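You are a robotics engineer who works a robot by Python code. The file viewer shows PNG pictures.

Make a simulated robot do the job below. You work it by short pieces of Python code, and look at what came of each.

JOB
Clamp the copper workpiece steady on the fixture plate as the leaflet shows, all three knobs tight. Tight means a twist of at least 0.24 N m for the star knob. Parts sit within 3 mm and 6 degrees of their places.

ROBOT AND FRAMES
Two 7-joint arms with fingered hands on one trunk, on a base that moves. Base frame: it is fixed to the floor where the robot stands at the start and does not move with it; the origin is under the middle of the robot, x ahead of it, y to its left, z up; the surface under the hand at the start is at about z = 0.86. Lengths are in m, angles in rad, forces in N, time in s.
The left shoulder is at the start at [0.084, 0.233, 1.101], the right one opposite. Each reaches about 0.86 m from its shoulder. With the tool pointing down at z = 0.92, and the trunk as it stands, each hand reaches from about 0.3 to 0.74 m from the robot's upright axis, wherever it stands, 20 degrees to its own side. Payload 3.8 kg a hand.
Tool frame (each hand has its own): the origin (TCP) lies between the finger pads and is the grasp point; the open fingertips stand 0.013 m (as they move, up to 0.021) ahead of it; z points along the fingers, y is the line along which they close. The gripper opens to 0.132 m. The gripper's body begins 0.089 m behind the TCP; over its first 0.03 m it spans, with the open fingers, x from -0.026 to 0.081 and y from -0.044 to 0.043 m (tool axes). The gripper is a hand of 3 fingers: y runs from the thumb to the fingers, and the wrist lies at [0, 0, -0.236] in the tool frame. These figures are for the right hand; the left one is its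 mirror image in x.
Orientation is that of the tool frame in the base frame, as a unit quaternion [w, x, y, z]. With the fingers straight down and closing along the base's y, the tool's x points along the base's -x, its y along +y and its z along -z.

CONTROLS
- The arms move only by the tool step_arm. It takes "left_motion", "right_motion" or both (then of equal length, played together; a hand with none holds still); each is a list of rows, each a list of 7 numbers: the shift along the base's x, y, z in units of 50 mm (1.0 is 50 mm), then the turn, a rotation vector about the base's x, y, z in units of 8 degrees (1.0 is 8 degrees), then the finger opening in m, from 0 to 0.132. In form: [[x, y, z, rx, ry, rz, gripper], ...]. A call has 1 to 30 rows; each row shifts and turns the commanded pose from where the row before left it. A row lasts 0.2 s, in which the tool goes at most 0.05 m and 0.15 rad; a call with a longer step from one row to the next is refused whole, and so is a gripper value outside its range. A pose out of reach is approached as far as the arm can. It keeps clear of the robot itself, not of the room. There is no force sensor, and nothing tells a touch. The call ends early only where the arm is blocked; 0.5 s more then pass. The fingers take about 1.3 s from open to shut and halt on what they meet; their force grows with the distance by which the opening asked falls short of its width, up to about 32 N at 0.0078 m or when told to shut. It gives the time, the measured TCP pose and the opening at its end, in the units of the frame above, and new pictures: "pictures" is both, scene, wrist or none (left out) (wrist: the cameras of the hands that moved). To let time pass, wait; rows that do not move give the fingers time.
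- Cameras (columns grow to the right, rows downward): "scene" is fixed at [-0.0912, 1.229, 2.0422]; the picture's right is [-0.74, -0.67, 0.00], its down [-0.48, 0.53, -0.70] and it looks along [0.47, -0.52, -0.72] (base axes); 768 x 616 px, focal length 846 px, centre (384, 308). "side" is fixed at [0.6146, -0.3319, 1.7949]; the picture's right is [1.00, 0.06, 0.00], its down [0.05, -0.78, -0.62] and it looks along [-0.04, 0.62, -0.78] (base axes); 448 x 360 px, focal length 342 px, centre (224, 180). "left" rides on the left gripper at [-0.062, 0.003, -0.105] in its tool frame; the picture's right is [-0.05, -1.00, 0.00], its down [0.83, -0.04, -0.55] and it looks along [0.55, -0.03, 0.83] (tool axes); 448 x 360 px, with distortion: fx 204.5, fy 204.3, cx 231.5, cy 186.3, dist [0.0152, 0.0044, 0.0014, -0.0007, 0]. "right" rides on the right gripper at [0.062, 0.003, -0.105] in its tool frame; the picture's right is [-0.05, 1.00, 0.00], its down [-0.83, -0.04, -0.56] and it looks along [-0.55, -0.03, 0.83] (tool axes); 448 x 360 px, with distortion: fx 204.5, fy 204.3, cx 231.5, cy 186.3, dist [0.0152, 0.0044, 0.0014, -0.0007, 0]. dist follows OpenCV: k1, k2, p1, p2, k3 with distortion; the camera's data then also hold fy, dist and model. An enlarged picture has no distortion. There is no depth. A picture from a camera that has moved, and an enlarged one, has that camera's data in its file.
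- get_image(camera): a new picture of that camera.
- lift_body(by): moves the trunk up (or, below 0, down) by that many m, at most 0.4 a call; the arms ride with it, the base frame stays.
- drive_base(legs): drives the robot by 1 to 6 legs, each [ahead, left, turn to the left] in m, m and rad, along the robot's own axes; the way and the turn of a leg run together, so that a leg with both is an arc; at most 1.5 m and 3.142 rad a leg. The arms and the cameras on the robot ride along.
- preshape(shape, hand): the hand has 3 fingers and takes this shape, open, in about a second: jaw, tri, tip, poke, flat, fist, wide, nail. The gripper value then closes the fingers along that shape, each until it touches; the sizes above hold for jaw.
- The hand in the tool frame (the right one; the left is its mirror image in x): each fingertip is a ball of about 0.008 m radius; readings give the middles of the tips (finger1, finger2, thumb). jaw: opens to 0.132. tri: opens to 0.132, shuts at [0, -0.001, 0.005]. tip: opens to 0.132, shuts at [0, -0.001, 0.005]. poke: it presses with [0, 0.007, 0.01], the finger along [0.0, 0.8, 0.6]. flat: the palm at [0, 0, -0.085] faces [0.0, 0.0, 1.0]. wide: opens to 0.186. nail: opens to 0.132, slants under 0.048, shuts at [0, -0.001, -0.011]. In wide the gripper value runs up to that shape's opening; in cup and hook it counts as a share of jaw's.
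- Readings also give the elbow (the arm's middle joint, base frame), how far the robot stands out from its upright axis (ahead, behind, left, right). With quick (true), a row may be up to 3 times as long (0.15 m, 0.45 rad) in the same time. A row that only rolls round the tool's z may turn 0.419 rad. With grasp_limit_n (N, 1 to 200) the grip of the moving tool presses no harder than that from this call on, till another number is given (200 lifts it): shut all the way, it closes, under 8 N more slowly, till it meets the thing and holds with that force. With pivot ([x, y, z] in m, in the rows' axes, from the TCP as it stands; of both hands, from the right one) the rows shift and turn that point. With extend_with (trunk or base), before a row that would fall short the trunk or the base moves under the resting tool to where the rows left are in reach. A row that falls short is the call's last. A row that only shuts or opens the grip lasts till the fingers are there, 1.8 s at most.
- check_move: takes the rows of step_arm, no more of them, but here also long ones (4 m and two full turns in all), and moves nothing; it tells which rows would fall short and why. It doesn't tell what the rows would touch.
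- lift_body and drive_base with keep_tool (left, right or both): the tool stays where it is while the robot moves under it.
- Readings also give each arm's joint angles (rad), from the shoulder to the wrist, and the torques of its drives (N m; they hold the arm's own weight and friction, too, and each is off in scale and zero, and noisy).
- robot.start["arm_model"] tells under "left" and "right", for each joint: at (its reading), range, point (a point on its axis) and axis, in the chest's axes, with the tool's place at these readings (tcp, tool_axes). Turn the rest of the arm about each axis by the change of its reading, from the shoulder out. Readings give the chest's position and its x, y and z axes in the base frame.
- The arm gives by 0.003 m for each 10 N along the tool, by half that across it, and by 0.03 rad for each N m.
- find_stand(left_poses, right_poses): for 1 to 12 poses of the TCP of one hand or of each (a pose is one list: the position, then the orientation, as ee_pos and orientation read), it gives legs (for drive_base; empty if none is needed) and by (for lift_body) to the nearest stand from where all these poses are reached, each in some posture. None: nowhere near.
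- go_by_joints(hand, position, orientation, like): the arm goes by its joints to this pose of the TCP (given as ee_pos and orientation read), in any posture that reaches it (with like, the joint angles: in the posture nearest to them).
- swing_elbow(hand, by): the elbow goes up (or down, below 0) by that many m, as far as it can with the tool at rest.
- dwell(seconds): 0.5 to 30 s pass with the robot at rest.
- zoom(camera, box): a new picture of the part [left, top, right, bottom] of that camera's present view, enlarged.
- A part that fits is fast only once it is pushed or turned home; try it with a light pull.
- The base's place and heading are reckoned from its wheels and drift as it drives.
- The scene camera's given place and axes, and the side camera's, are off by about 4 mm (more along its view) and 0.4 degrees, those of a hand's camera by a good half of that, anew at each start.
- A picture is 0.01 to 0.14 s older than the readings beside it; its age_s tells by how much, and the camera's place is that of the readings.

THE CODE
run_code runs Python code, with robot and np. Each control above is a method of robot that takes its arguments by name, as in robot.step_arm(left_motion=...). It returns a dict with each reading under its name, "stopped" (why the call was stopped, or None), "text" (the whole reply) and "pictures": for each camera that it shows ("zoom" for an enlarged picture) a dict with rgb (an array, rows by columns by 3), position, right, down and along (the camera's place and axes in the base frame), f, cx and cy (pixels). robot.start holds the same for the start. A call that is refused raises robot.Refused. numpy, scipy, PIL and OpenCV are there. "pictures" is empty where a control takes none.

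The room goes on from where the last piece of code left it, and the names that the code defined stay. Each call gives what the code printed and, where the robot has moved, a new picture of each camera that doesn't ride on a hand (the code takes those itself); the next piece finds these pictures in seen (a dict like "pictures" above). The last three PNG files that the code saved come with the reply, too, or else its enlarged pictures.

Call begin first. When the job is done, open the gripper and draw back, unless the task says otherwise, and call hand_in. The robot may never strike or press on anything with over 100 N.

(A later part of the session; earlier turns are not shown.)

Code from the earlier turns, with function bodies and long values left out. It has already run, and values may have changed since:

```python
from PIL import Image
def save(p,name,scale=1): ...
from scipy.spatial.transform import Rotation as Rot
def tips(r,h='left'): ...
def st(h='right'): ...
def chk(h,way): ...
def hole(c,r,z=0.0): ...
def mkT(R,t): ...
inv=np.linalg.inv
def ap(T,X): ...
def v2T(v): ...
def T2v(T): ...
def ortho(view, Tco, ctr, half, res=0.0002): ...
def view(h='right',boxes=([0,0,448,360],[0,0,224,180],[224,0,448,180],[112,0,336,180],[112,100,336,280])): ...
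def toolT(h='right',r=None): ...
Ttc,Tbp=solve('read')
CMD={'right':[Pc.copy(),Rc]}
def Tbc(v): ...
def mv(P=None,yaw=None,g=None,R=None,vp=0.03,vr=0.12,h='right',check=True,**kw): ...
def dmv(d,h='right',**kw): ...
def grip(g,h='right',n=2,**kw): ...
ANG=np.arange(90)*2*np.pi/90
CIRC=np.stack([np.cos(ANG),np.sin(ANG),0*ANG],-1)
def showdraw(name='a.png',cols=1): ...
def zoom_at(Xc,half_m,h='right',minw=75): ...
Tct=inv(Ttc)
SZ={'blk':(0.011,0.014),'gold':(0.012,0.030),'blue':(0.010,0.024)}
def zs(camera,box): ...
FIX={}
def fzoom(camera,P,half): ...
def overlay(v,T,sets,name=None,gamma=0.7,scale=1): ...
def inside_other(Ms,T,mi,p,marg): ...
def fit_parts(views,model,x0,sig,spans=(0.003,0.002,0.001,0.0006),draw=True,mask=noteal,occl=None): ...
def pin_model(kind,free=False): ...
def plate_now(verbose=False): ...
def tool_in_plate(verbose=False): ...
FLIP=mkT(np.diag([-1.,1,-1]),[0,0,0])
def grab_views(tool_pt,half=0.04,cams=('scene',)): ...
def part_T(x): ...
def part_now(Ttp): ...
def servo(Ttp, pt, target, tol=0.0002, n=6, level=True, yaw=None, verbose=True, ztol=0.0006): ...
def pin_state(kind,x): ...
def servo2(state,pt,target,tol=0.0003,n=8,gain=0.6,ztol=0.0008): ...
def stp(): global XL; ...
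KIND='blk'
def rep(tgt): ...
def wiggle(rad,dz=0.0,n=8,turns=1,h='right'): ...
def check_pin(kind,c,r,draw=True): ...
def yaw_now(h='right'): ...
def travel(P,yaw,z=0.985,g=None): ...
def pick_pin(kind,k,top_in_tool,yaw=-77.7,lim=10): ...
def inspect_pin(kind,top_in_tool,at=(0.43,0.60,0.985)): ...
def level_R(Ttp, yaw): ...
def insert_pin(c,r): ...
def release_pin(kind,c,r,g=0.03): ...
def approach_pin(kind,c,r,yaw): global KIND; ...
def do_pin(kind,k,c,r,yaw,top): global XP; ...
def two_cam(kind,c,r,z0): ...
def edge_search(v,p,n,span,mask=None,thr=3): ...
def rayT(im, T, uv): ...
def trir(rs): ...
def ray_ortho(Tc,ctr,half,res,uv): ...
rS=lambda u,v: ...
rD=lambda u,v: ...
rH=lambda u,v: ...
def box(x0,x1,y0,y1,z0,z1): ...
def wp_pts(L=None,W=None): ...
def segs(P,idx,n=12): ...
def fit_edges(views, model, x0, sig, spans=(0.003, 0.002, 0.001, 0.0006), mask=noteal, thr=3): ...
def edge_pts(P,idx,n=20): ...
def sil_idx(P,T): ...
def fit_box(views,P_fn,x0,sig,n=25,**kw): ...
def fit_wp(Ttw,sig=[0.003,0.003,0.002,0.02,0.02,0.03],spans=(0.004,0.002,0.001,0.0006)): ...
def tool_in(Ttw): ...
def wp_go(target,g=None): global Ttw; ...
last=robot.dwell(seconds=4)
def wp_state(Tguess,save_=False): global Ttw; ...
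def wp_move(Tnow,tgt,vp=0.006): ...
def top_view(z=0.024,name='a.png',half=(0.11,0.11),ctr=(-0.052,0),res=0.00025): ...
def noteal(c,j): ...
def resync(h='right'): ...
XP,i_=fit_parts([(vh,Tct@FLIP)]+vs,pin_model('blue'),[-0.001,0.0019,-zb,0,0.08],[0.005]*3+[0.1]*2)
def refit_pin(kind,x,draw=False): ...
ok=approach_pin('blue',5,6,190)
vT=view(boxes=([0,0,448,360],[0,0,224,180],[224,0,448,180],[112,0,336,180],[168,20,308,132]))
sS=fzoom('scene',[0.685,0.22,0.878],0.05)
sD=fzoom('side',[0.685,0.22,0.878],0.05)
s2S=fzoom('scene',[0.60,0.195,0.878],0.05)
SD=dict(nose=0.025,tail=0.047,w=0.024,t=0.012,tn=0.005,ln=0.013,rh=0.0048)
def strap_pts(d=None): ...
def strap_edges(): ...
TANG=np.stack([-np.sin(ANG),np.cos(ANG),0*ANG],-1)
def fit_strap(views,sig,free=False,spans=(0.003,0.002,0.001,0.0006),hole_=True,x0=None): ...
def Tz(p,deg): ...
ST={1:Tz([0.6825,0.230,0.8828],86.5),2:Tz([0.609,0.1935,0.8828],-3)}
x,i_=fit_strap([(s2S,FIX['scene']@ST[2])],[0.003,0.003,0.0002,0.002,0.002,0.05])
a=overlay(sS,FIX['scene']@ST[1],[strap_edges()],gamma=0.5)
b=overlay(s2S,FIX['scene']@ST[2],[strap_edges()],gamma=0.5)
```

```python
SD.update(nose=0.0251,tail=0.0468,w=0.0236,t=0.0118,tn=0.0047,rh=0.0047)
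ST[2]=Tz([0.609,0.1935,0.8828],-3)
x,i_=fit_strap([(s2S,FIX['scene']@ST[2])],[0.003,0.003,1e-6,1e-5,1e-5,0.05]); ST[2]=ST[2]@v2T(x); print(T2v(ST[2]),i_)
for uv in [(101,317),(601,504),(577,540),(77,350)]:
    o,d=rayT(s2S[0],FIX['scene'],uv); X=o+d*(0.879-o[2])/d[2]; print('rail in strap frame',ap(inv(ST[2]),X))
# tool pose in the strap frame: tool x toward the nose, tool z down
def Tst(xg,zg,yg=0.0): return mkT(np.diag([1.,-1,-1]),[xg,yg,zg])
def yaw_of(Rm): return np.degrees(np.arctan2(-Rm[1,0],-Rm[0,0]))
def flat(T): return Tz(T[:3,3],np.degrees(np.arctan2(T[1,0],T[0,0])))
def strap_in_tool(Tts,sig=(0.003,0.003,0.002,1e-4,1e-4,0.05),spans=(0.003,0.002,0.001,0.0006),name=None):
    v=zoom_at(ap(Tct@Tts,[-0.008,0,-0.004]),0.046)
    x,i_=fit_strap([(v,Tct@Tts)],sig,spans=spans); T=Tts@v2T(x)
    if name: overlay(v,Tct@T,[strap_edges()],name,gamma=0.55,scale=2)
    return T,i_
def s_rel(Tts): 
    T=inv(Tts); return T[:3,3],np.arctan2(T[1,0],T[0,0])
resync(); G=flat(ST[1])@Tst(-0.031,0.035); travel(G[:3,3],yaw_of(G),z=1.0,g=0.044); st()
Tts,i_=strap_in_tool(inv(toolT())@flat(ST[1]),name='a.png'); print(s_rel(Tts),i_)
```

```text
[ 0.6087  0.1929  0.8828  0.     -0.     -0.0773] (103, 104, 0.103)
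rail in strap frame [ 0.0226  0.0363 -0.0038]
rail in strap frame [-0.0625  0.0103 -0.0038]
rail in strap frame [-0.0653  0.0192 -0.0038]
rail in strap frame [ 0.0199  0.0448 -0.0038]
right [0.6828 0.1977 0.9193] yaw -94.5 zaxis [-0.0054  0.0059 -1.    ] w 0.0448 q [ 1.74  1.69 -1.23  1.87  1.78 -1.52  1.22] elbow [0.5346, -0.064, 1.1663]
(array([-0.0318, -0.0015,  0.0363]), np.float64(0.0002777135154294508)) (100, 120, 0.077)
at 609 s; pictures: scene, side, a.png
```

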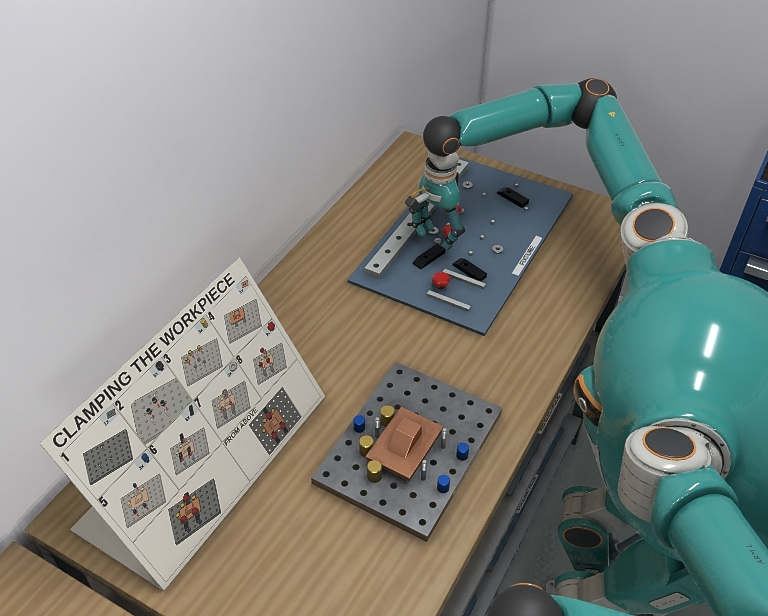

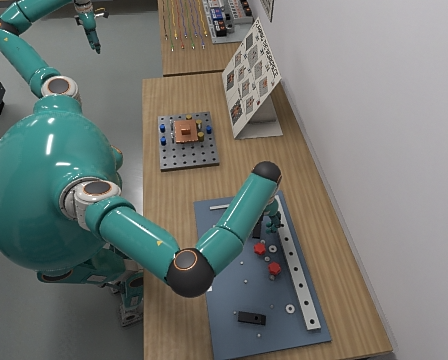

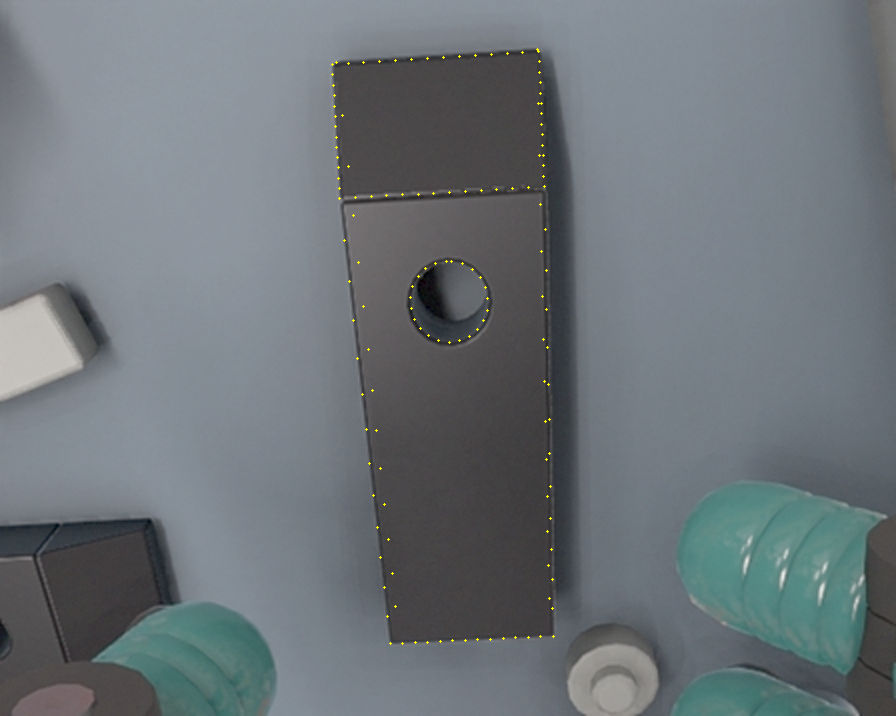

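```python
def strap_go(xg,zg,yg=-0.0003,g=None,gain=1.0):
    global Tts
    p,a=s_rel(Tts); d=(np.array([xg,yg,zg])-p)*gain
    Rb=(toolT()@Tts)[:3,:3]; rot=-a if abs(a)>0.012 else 0
    mv(CMD['right'][0]+Rb@d,R=Rot.from_euler('z',rot)*CMD['right'][1],g=g,vp=0.008)
    Tn=inv(Tts); Tn[:3,3]+=d; Tn[:3,:3]=Rot.from_euler('z',rot).as_matrix()@Tn[:3,:3]
    Tts,i_=strap_in_tool(inv(Tn)); print('tool in strap',s_rel(Tts),i_); assert i_[0]>45
def pick_strap(xg,lim=15):
    global Tts
    strap_go(xg,0.016,g=0.038); strap_go(xg,0.0022)
    p,a=s_rel(Tts)
    if abs(p[1])>0.0015 or abs(p[2]-0.002)>0.0008: strap_go(xg,0.002,gain=0.7)
    grip(0.029,n=2); grip(0.0,grasp_limit_n=lim); print(last['right_gripper_width'],tips(last,'right').ravel())
    dmv([0,0,0.015],vp=0.004)
    Tts,i_=strap_in_tool(Tts,sig=(0.003,0.003,0.002,0.03,0.03,0.05),name='a.png'); print('held',T2v(inv(Tts)@Tst(0,0)),i_,last['right_gripper_width'])
    save(fzoom('scene',ap(toolT()@Tts,[-0.01,0,0]),0.05)[0],'b.png')
pick_strap(-0.026)
```

```text
tool in strap (array([-0.0245,  0.0002,  0.0163]), np.float64(-0.0002737700977929679)) (102, 117, 0.112)
tool in strap (array([-0.0268, -0.0002,  0.0021]), np.float64(0.00030365047921399827)) (104, 117, 0.113)
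0.0201 [ 0.0121  0.017   0.0049 -0.012   0.017   0.0053 -0.0005 -0.0191  0.0029]
held [-0.0277 -0.0005  0.0021 -0.0083 -0.0187  0.0042] (108, 115, 0.063) 0.0196
at 614 s; pictures: scene, side, a.png, b.png
```

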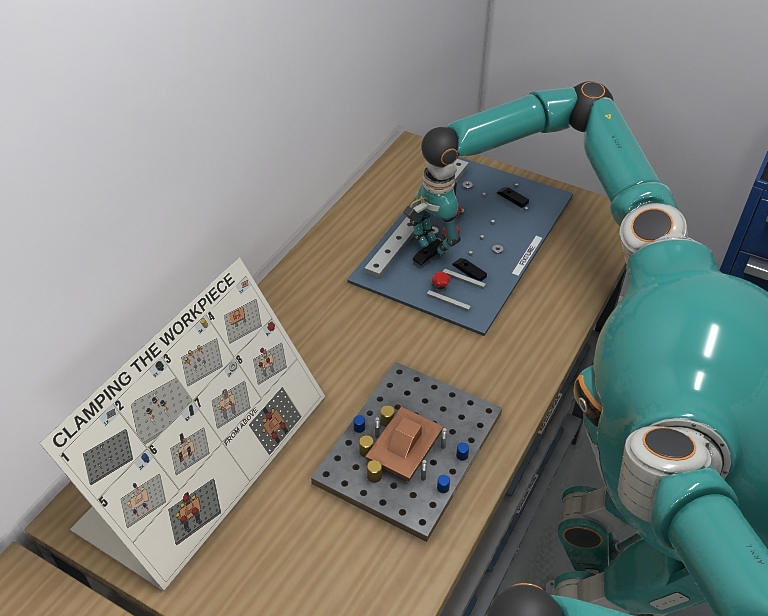

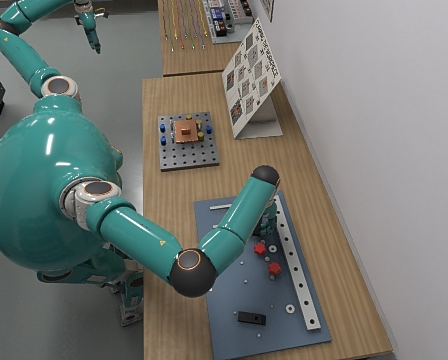

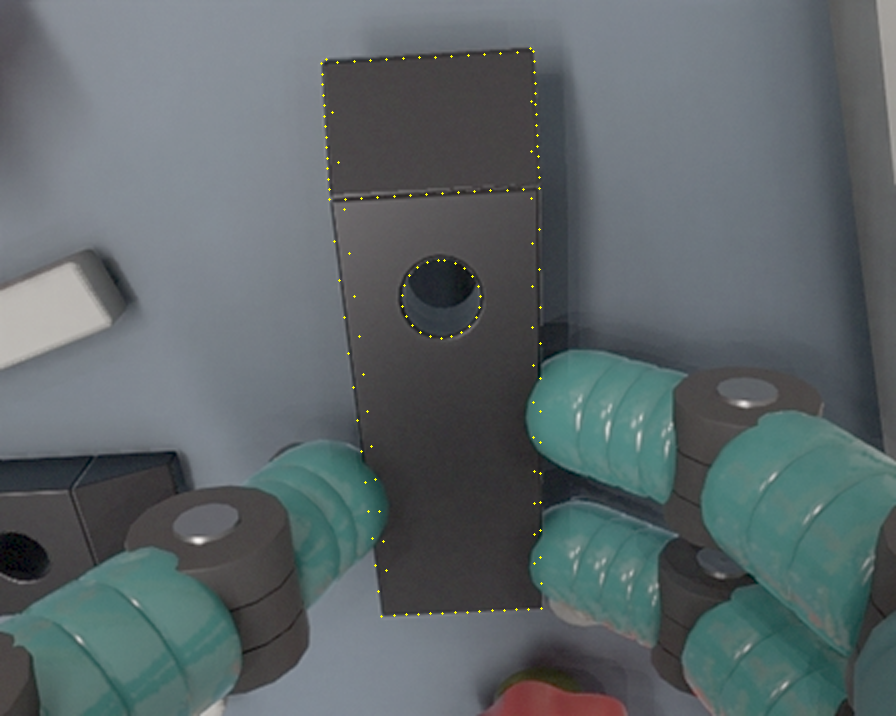

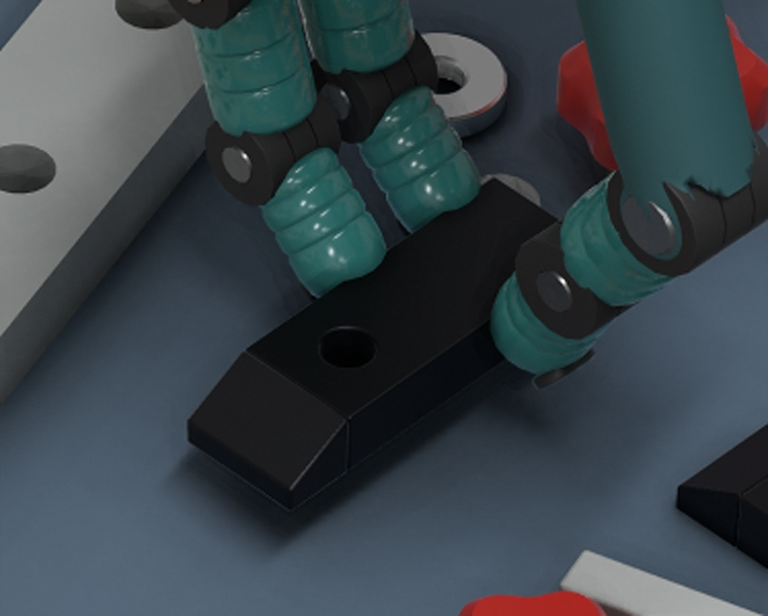

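```python
def inspect_strap():
    global Tts
    travel((0.45,0.55,0.99),-20,z=0.99)
    vs=grab_views(ap(Tts,[-0.008,0,-0.005]),half=0.05)
    vh=zoom_at(ap(Tct@Tts,[-0.008,0,-0.004]),0.046)
    views=[(vh,Tct@Tts)]+[(v,T@inv(FLIP)@Tts) for v,T in vs]
    x,i_=fit_strap(views,[0.002]*3+[0.03]*3,spans=(0.002,0.001,0.0006)); Tts=Tts@v2T(x); print('held',T2v(inv(Tts)@Tst(0,0)),i_)
    return overlay(vs[0][0],views[1][1]@v2T(x),[strap_edges()],gamma=0.55)
def strap_state():
    global TL
    TL,i_=strap_in_tool(Tts,sig=(0.002,0.002,0.0001,0.002,0.004,0.02),spans=(0.0012,0.0006))
    return tool_in_plate()@TL
def strap_R(deg):
    return Rot.from_matrix((Tbp@Tz([0,0,0],deg)@inv(Tts))[:3,:3])
def strap_rep(c,r,deg):
    Tp=strap_state(); e=(ap(Tp,[0,0,-0.012])-hole(c,r))*1000; a=(np.degrees(np.arctan2(Tp[1,0],Tp[0,0]))-deg+180)%360-180
    print('hole bottom',e.round(2),'yaw %.1f'%a,'tilt',Tp[:2,2].round(3),'slip',T2v(inv(Tts)@TL).round(4)); return e,a
def approach_strap(c,r,deg,yaw):
    R=strap_R(deg); Pt=ap(Tbp,hole(c,r,0.049))-R.apply(ap(Tts,[0,0,-0.012]))
    y0=yaw_now(); mv([Pt[0],Pt[1],0.99],(y0+yaw)/2); mv(R=R); resync(); mv(Pt+[0,0,0.02],R=R,vp=0.015)
    servo2(strap_state,[0,0,-0.012],hole(c,r,0.058),tol=0.001,n=2,ztol=0.002)
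    return servo2(strap_state,[0,0,-0.012],hole(c,r,0.051),tol=0.0007,n=8,ztol=0.001,gain=0.4)
dmv([0,0,0.03]); im=inspect_strap(); Image.fromarray(im).save('c.png')
print(approach_strap(3,5,0,192.3)); strap_rep(3,5,0); st()
strap_in_tool(TL,name='a.png'); overlay(fzoom('scene',ap(Tbp,hole(3,5,0.04)),0.05),FIX['scene']@Tbp,[CIRC[::5]*0.003+hole(3,5,0.0485)],'b.png')
```

```text
held [-0.028  -0.0008  0.0026  0.0116 -0.0402 -0.0013] (191, 199, 0.079)
  err mm [ -0.1    0.28 -10.35] tilt [0.007 0.001]
  err mm [-0.35  0.38  1.42] tilt [0.002 0.001]
  err mm [-0.34  0.36 -5.55] tilt [0.003 0.001]
  err mm [ 0.29 -0.54 -0.87] tilt [0.005 0.002]
True
hole bottom [-0.28  0.54 51.97] yaw 0.1 tilt [0.002 0.001] slip [ 0.      0.     -0.      0.0014  0.0038 -0.0005]
right [0.3269 0.6246 0.946 ] yaw -167.7 zaxis [ 0.0383  0.0182 -0.9991] w 0.0178 q [ 2.17  0.21 -1.17  1.47  1.63 -1.71 -2.66] elbow [0.4832, 0.3757, 1.1411]
at 629 s; pictures: scene, side, c.png, a.png, b.png
```

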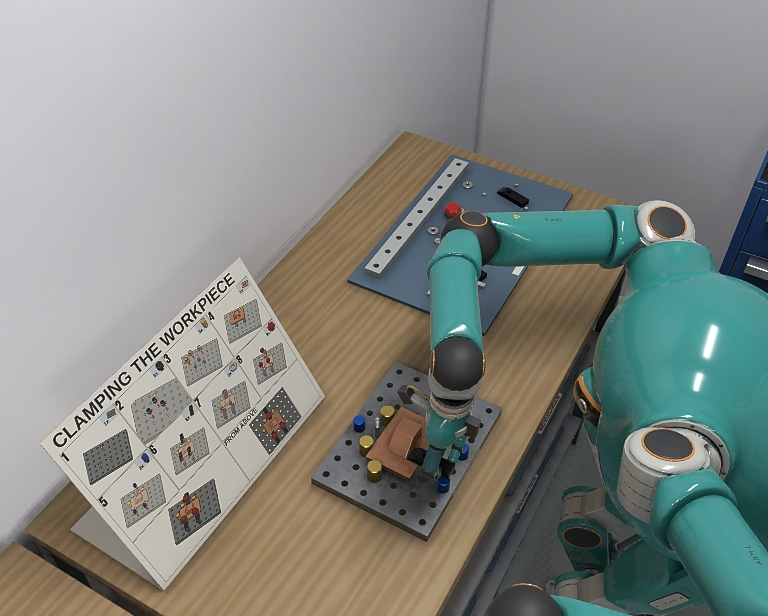

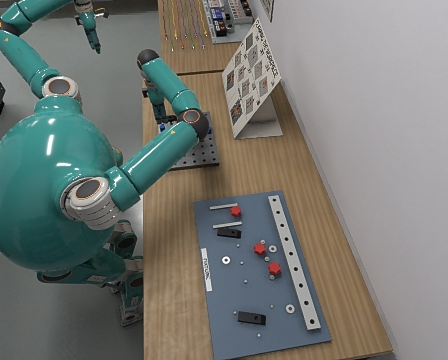

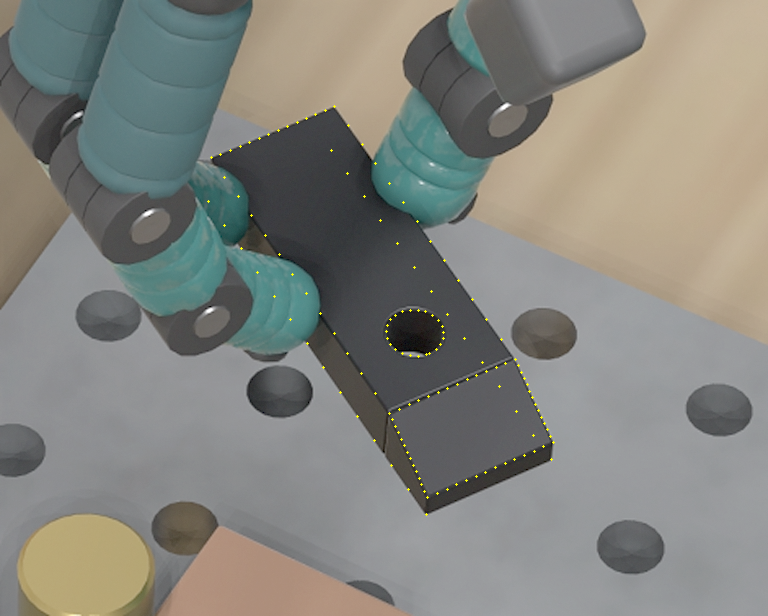

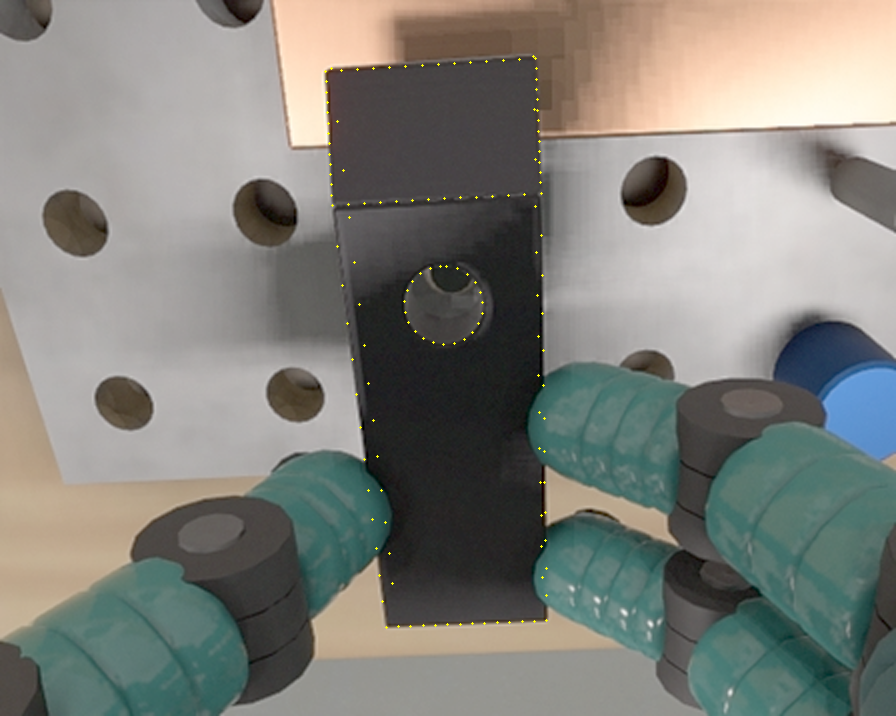

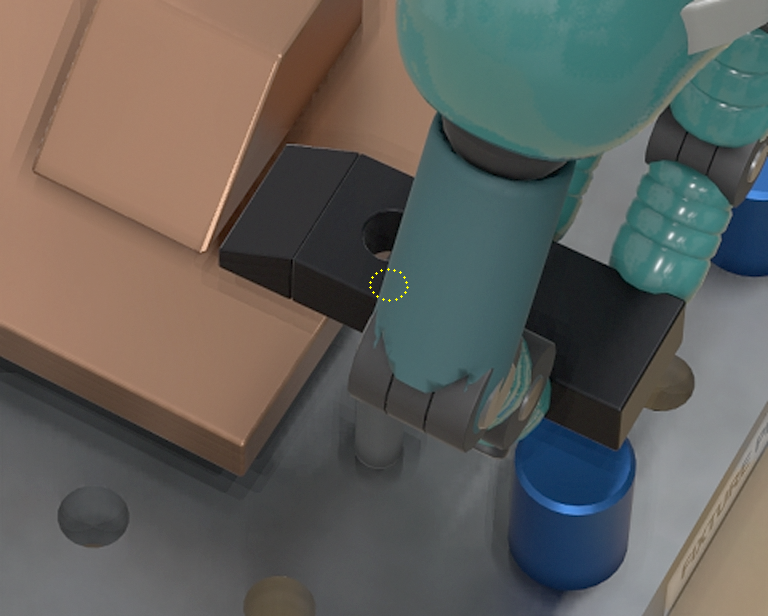

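```python
def lower_strap(c,r,deg):
    e,a=strap_rep(c,r,deg)
    for zt in (0.046,0.042,0.035,0.028,0.0245):
        corr=0.0004 if zt<0.045 else 0
        dmv(Tbp[:3,:3]@[-e[0]*corr,-e[1]*corr,zt-e[2]/1000],vp=0.003); e,a=strap_rep(c,r,deg)
        sl=T2v(inv(Tts)@TL)
        if e[2]>zt*1000+1.6 or np.abs(sl[:3]).max()>0.0015 or np.abs(sl[3:]).max()>0.04: print('check'); return False
    return True
ok=lower_strap(3,5,0); strap_in_tool(TL,name='a.png'); save(fzoom('scene',ap(Tbp,hole(3,5,0.03)),0.05)[0],'b.png')
```

```text
hole bottom [-0.3   0.63 51.92] yaw 0.0 tilt [ 0.003 -0.009] slip [-0.      0.     -0.0001  0.0119  0.0044 -0.0016]
hole bottom [-0.16  0.6  45.15] yaw 0.0 tilt [ 0.007 -0.012] slip [ 0.      0.     -0.0002  0.0151  0.0077 -0.0013]
hole bottom [ 0.42 -0.14 44.  ] yaw 0.2 tilt [ 0.001 -0.015] slip [-0.      0.      0.0001  0.0168  0.0027  0.0023]
check
at 631 s; pictures: scene, side, a.png, b.png
```

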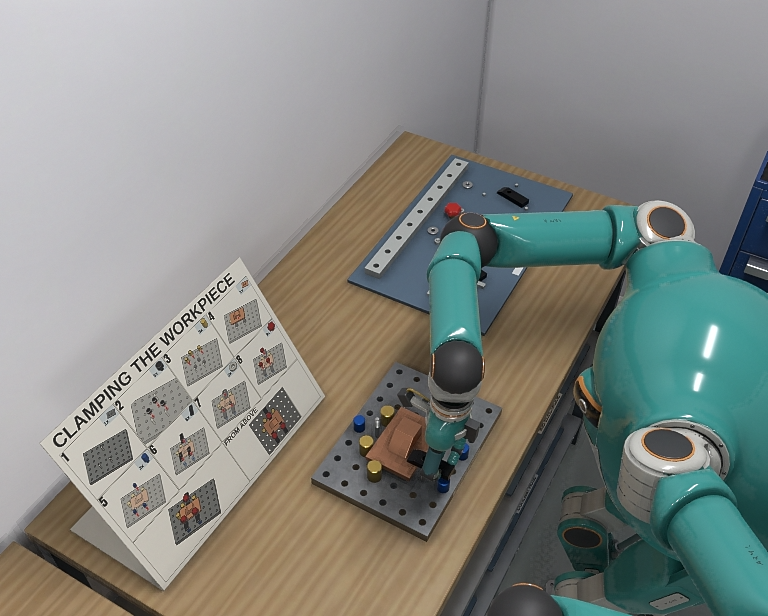

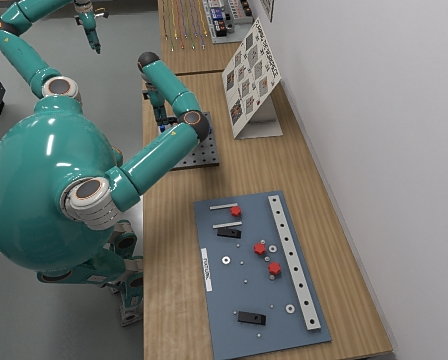

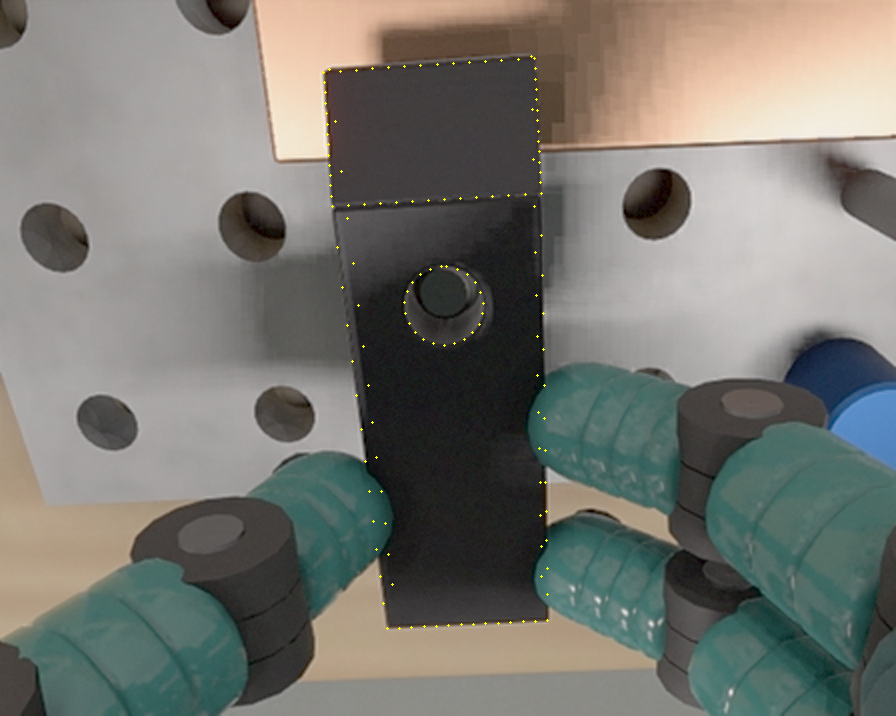

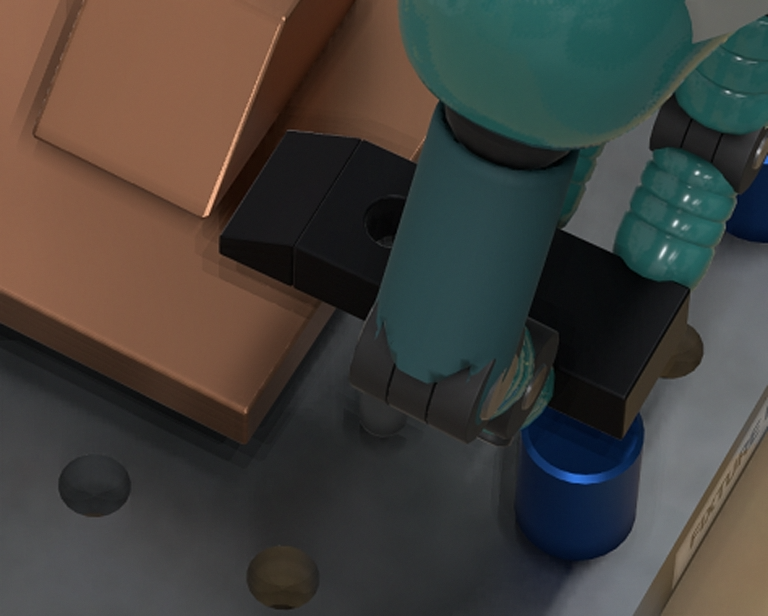

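```python
def lower_strap(c,r,deg,zs=(0.045,0.039,0.032,0.027,0.0242),bias=(0,0)):
    e,a=strap_rep(c,r,deg)
    for zt in zs:
        corr=0.0004
        dmv(Tbp[:3,:3]@[(bias[0]-e[0])*corr,(bias[1]-e[1])*corr,zt-e[2]/1000],vp=0.003); e,a=strap_rep(c,r,deg)
        sl=T2v(inv(Tts)@TL)
        if e[2]>zt*1000+2.5 or np.abs(sl[:3]).max()>0.0015 or np.abs(sl[3:]).max()>0.045: print('check'); return False
    return True
ok=lower_strap(3,5,0,zs=(0.039,0.032,0.027,0.0242),bias=(0,0.5)); strap_in_tool(TL,name='a.png')
```

```text
hole bottom [ 0.42 -0.13 44.  ] yaw 0.2 tilt [ 0.001 -0.016] slip [-0.      0.      0.0001  0.018   0.0027  0.0022]
hole bottom [-0.17  0.1  38.07] yaw 0.2 tilt [ 0.002 -0.017] slip [-0.      0.      0.      0.0197  0.004   0.0026]
hole bottom [-0.42  0.08 33.17] yaw 0.3 tilt [ 0.001 -0.015] slip [-0.      0.      0.0001  0.0173  0.0023  0.0032]
hole bottom [-0.57  0.71 26.47] yaw 0.0 tilt [-0.003 -0.01 ] slip [ 0.     -0.0002  0.0002  0.0132 -0.0016 -0.0009]
hole bottom [-0.17  0.56 24.23] yaw 0.2 tilt [-0.001  0.002] slip [ 0.0001 -0.0001  0.0003  0.0008  0.0001  0.0032]
at 634 s; pictures: scene, side, a.png
```

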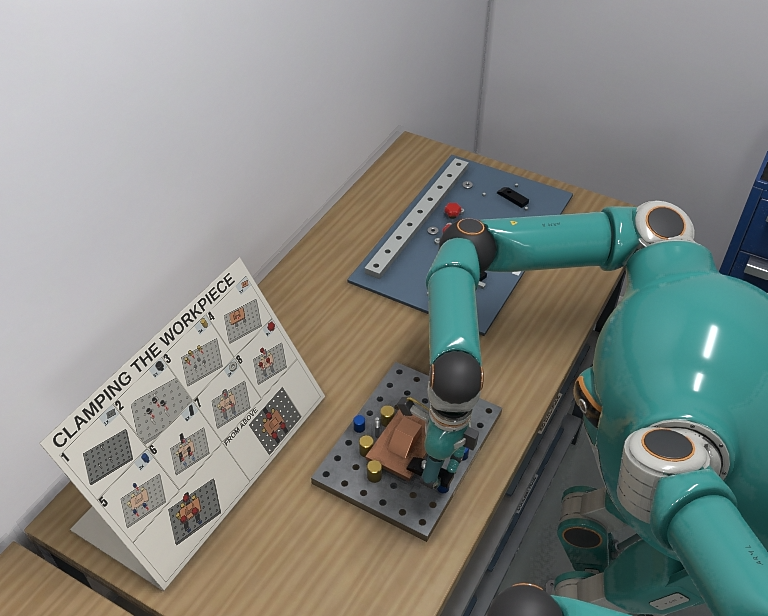

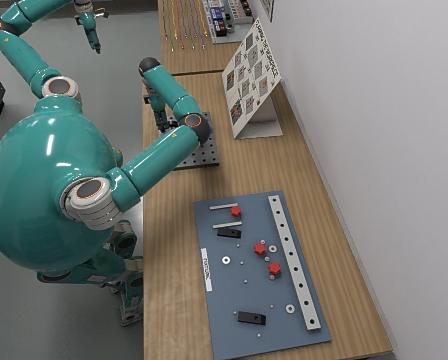

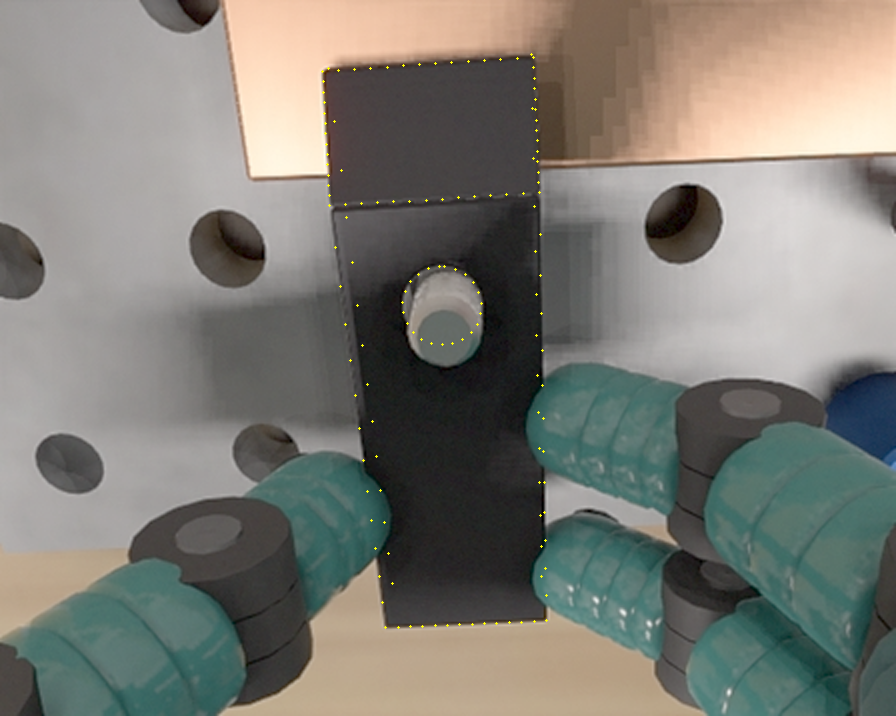

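```python
def check_strap(c,r,deg,name=None):
    Tcp,_=plate_now(); T0=Tz(hole(c,r,0.0358),deg)
    vh=zoom_at(ap(Tcp@T0,[-0.01,0,-0.004]),0.046); vv=fzoom('scene',ap(Tbp@T0,[-0.01,0,0]),0.05)
    x,i_=fit_strap([(vh,Tcp@T0),(vv,FIX['scene']@Tbp@T0)],[0.002]*3+[0.01,0.01,0.1],hole_=False,spans=(0.003,0.002,0.001,0.0006))
    print('strap',(c,r),'off mm',(x[:3]*1000).round(2),'rot deg',np.degrees(x[3:]).round(1),i_)
    if name: overlay(vv,FIX['scene']@Tbp@T0@v2T(x),[strap_edges()],name,gamma=0.6)
    return x
def release_strap(c,r,deg):
    dmv([0,0,-0.0005],vp=0.002)
    for g in (0.018,0.023,0.028,0.036): grip(g,n=2)
    dmv([0,0,0.02],vp=0.006); mv([*CMD['right'][0][:2],0.99]); check_strap(c,r,deg,'b.png')
release_strap(3,5,0)
s3S=fzoom('scene',[0.655,-0.055,0.878],0.055); s3D=fzoom('side',[0.655,-0.055,0.878],0.055)
ST[3]=Tz([0.669,-0.0555,0.8828],-3.5)
x,i_=fit_strap([(s3S,FIX['scene']@ST[3]),(s3D,FIX['side']@ST[3])],[0.005]*3+[0.02,0.02,0.05],spans=(0.006,0.004,0.002,0.001,0.0006)); ST[3]=ST[3]@v2T(x); print(T2v(ST[3]),i_)
a=overlay(s3S,FIX['scene']@ST[3],[strap_edges()],gamma=0.5); b=overlay(s3D,FIX['side']@ST[3],[strap_edges()],gamma=0.5,scale=616/s3D[0]['rgb'].shape[0])
Image.fromarray(np.hstack([a[:612],b[:612]])).save('a.png')
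```

```text
strap (3, 5) off mm [-0.31  0.69  0.14] rot deg [0.4 0.1 0.2] (178, 184, 0.095)
[ 0.668  -0.0485  0.8828 -0.7101  0.0246 -0.0723] (81, 100, 0.109)
at 640 s; pictures: scene, side, b.png, a.png
```

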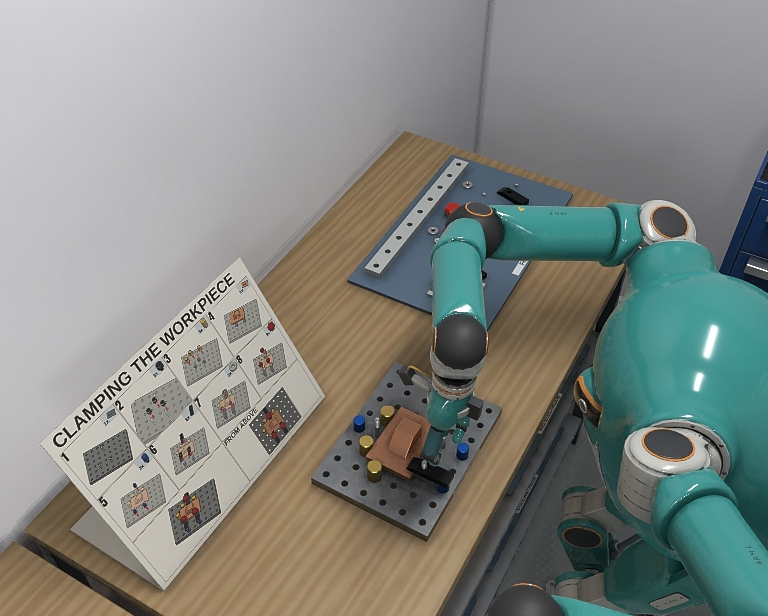

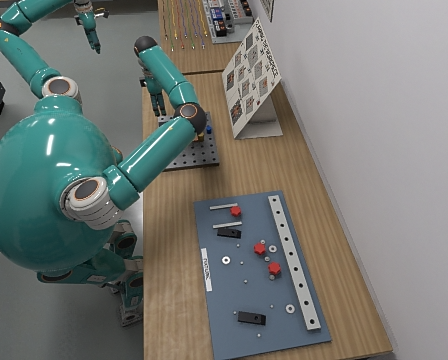

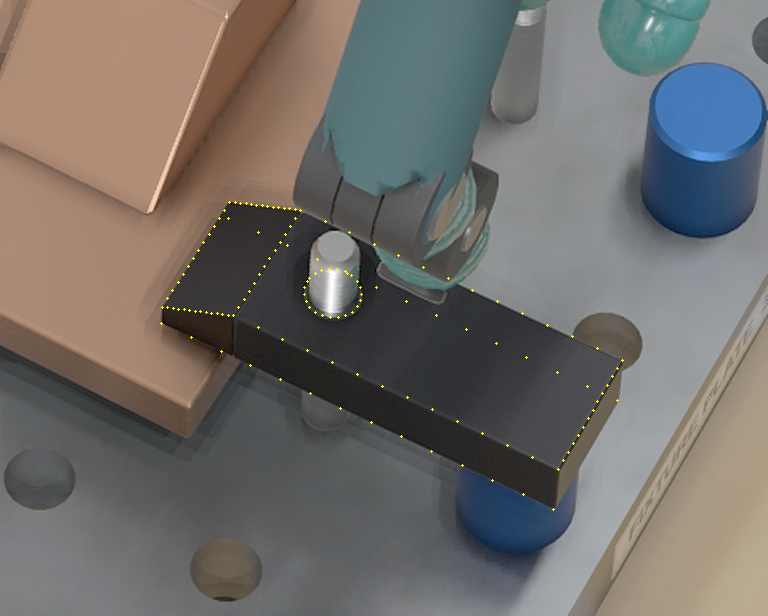

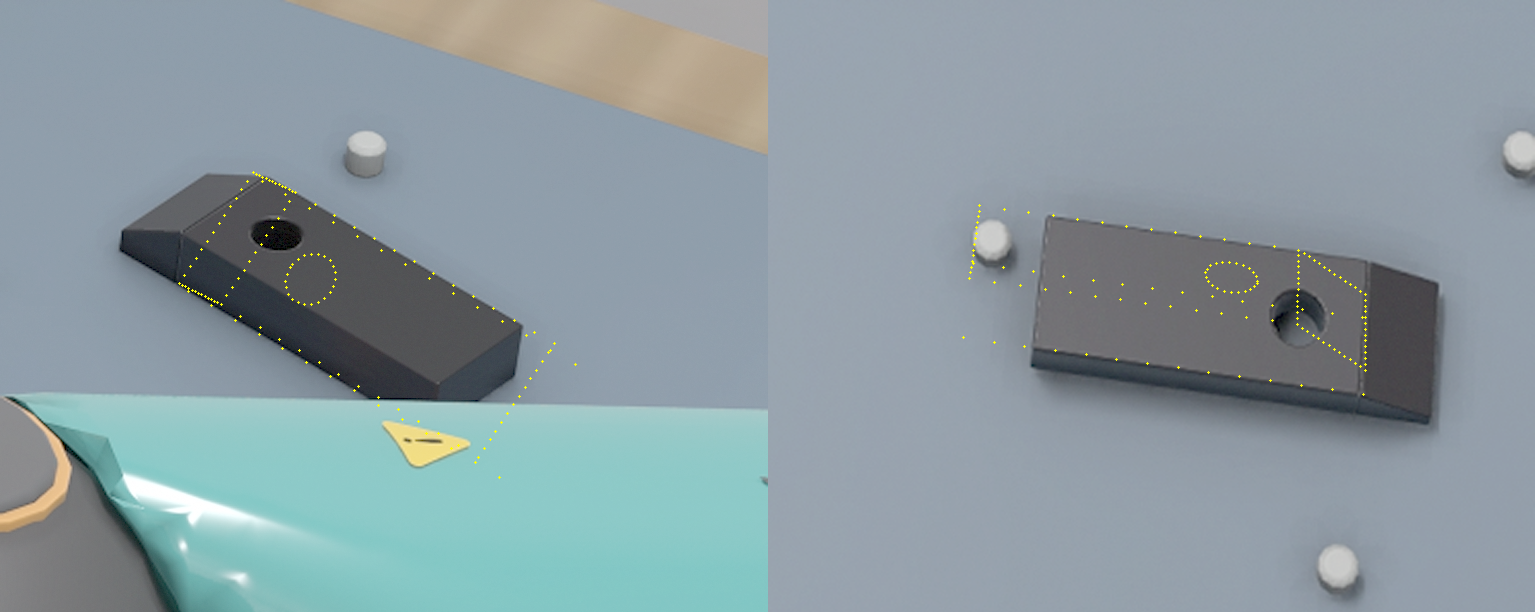

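```python
sc=616/s3D[0]['rgb'].shape[0]
X,e=trir([rayT(s3S[0],FIX['scene'],(276,234)),rayT(s3D[0],FIX['side'],(530/sc,318/sc))]); print(X,e)
ST[3]=Tz(X,-4)
x,i_=fit_strap([(s3S,FIX['scene']@ST[3]),(s3D,FIX['side']@ST[3])],[0.002]*3+[0.002,0.002,0.05],spans=(0.002,0.001,0.0006)); ST[3]=ST[3]@v2T(x); print(T2v(ST[3]),i_)
assert np.abs(x[3:5]).max()<0.04 and i_[0]>150
resync(); G=flat(ST[3])@Tst(-0.031,0.035); yw=yaw_of(G); yw=yw-360 if yw>0 else yw; print(yw)
mv([0.45,0.5,1.0],70); mv([0.58,0.25,1.0],-50,g=0.044)
print(chk('right',[((G[0,3],G[1,3],1.0),-120),((G[0,3],G[1,3],1.0),yw),(G[:3,3]-[0,0,0.035],yw)]))
mv([G[0,3],G[1,3],1.0],-120); mv(yaw=yw); mv(G[:3,3],vp=0.02); st()
Tts,i_=strap_in_tool(inv(toolT())@flat(ST[3]),name='a.png',spans=(0.004,0.003,0.002,0.001,0.0006)); print(s_rel(Tts),i_)
```

```text
[ 0.6802 -0.055   0.8827] [0. 0.]
[ 0.6801 -0.0549  0.8828  0.0044 -0.0024 -0.0761] (170, 196, 0.098)
-184.35820622429247
every row is in reach
right fingertips at the last pose, as now bent (base frame): [[0.66, -0.082, 0.876], [0.636, -0.081, 0.877], [0.652, -0.021, 0.878]]
right [ 0.6513 -0.0502  0.9181] yaw 175.5 zaxis [-0.0001 -0.002  -1.    ] w 0.0423 q [ 1.95  2.3  -1.66  1.88  1.82 -1.45  2.16] elbow [0.3778, -0.1701, 1.1837]
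(array([-0.0316,  0.0029,  0.0353]), np.float64(0.0005774365182590977)) (112, 121, 0.109)
at 654 s; pictures: scene, side, a.png
```

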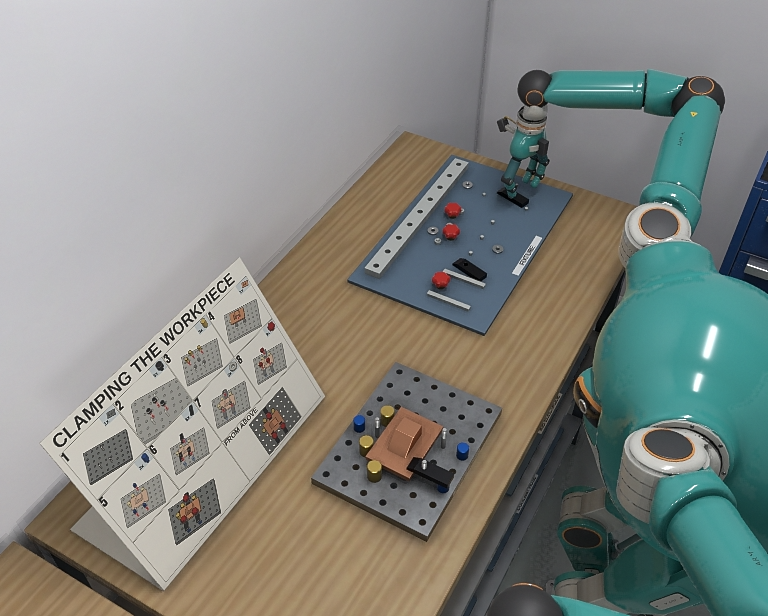

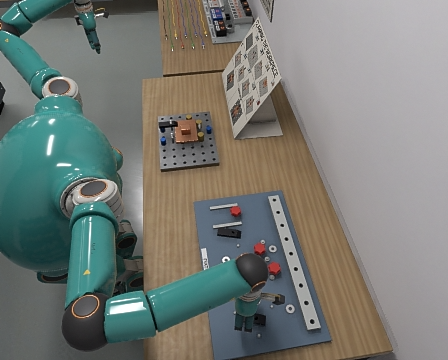

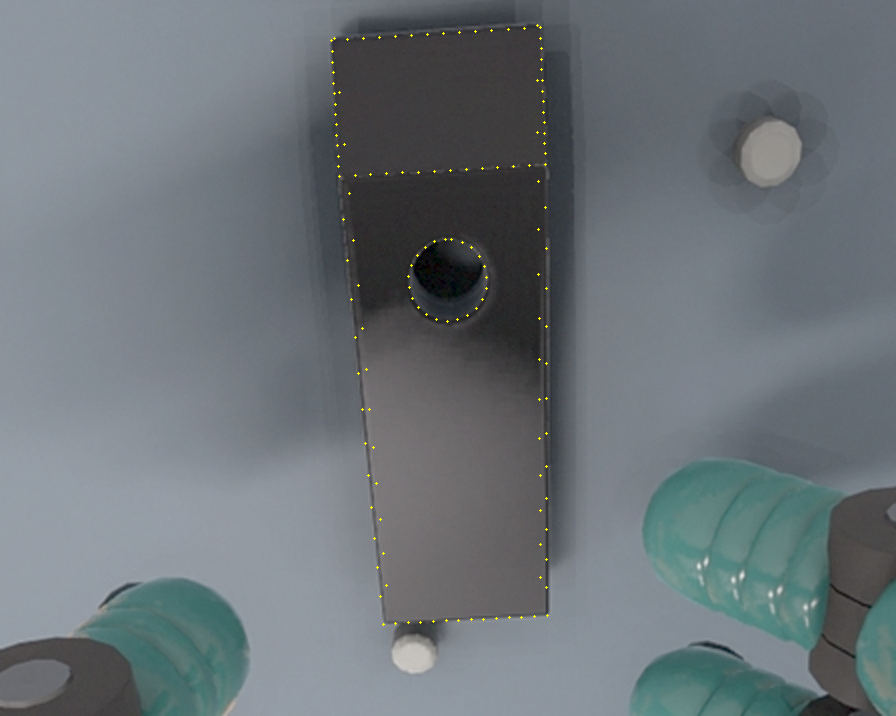

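```python
def yaw_now(h='right'):
    y=yaw_of(CMD[h][1].as_matrix()); g=12.3-np.degrees(last['right_joint angles'][6]+0.3)
    return y+360*np.round((g-y)/360)
def travel(P,yaw,z=0.985,g=None):
    resync(); p=CMD['right'][0]
    if p[2]<z-0.002: mv([p[0],p[1],z],vp=0.02)
    y0=yaw_now(); mid=(p+np.array(P))/2
    if np.linalg.norm(p[:2]-np.array(P)[:2])>0.2: mid[0]=max(mid[0],0.56)
    mv([mid[0],mid[1],z],(y0+yaw)/2,g=g) if abs(y0-yaw)<340 else 1/0
    mv([P[0],P[1],z],yaw)
    if abs(P[2]-z)>0.001: mv(P,vp=0.02)
print(yaw_now())
pick_strap(-0.030)
h=T2v(inv(Tts)@Tst(0,0)); assert abs(h[2]-0.002)<0.002 and np.abs(h[3:]).max()<0.1
dmv([0,0,0.03]); im=inspect_strap()
print(approach_strap(4,2,180,12.3)); strap_rep(4,2,180); st()
strap_in_tool(TL,name='a.png'); overlay(fzoom('scene',ap(Tbp,hole(4,2,0.04)),0.05),FIX['scene']@Tbp,[CIRC[::5]*0.003+hole(4,2,0.0485)],'b.png')
```

```text
-184.35820622429245
tool in strap (array([-0.0313, -0.0014,  0.0163]), np.float64(0.00016233187458998053)) (114, 118, 0.108)
tool in strap (array([-0.029 , -0.0007,  0.0024]), np.float64(0.0009538379665251981)) (117, 125, 0.117)
0.0202 [ 0.0121  0.0172  0.0046 -0.0123  0.0185  0.0054  0.0003 -0.0181  0.0045]
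held [-0.0295  0.0002  0.0021 -0.0285 -0.0292 -0.0073] (112, 113, 0.064) 0.0201
held [-0.0298  0.0003  0.0023 -0.0106 -0.043  -0.0026] (200, 209, 0.103)
  err mm [  0.62  -0.97 -11.01] tilt [-0.001  0.001]
  err mm [0.77 0.16 0.58] tilt [-0.002  0.002]
  err mm [ 0.77  0.17 -6.43] tilt [-0.003  0.002]
  err mm [-1.08  0.38  0.37] tilt [-0.002  0.001]
  err mm [0.09 0.02 0.38] tilt [-0.003  0.001]
True
hole bottom [-0.1  -0.02 50.64] yaw -0.3 tilt [-0.003  0.001] slip [-0.      0.0002 -0.0001 -0.0007 -0.0015 -0.0042]
right [0.4932 0.6256 0.9446] yaw 12.0 zaxis [-0.0402 -0.0002 -0.9992] w 0.0185 q [ 2.17  0.42 -1.31  1.16  1.76 -1.63 -0.02] elbow [0.5259, 0.3297, 1.1562]
at 672 s; pictures: scene, side, a.png, b.png
```

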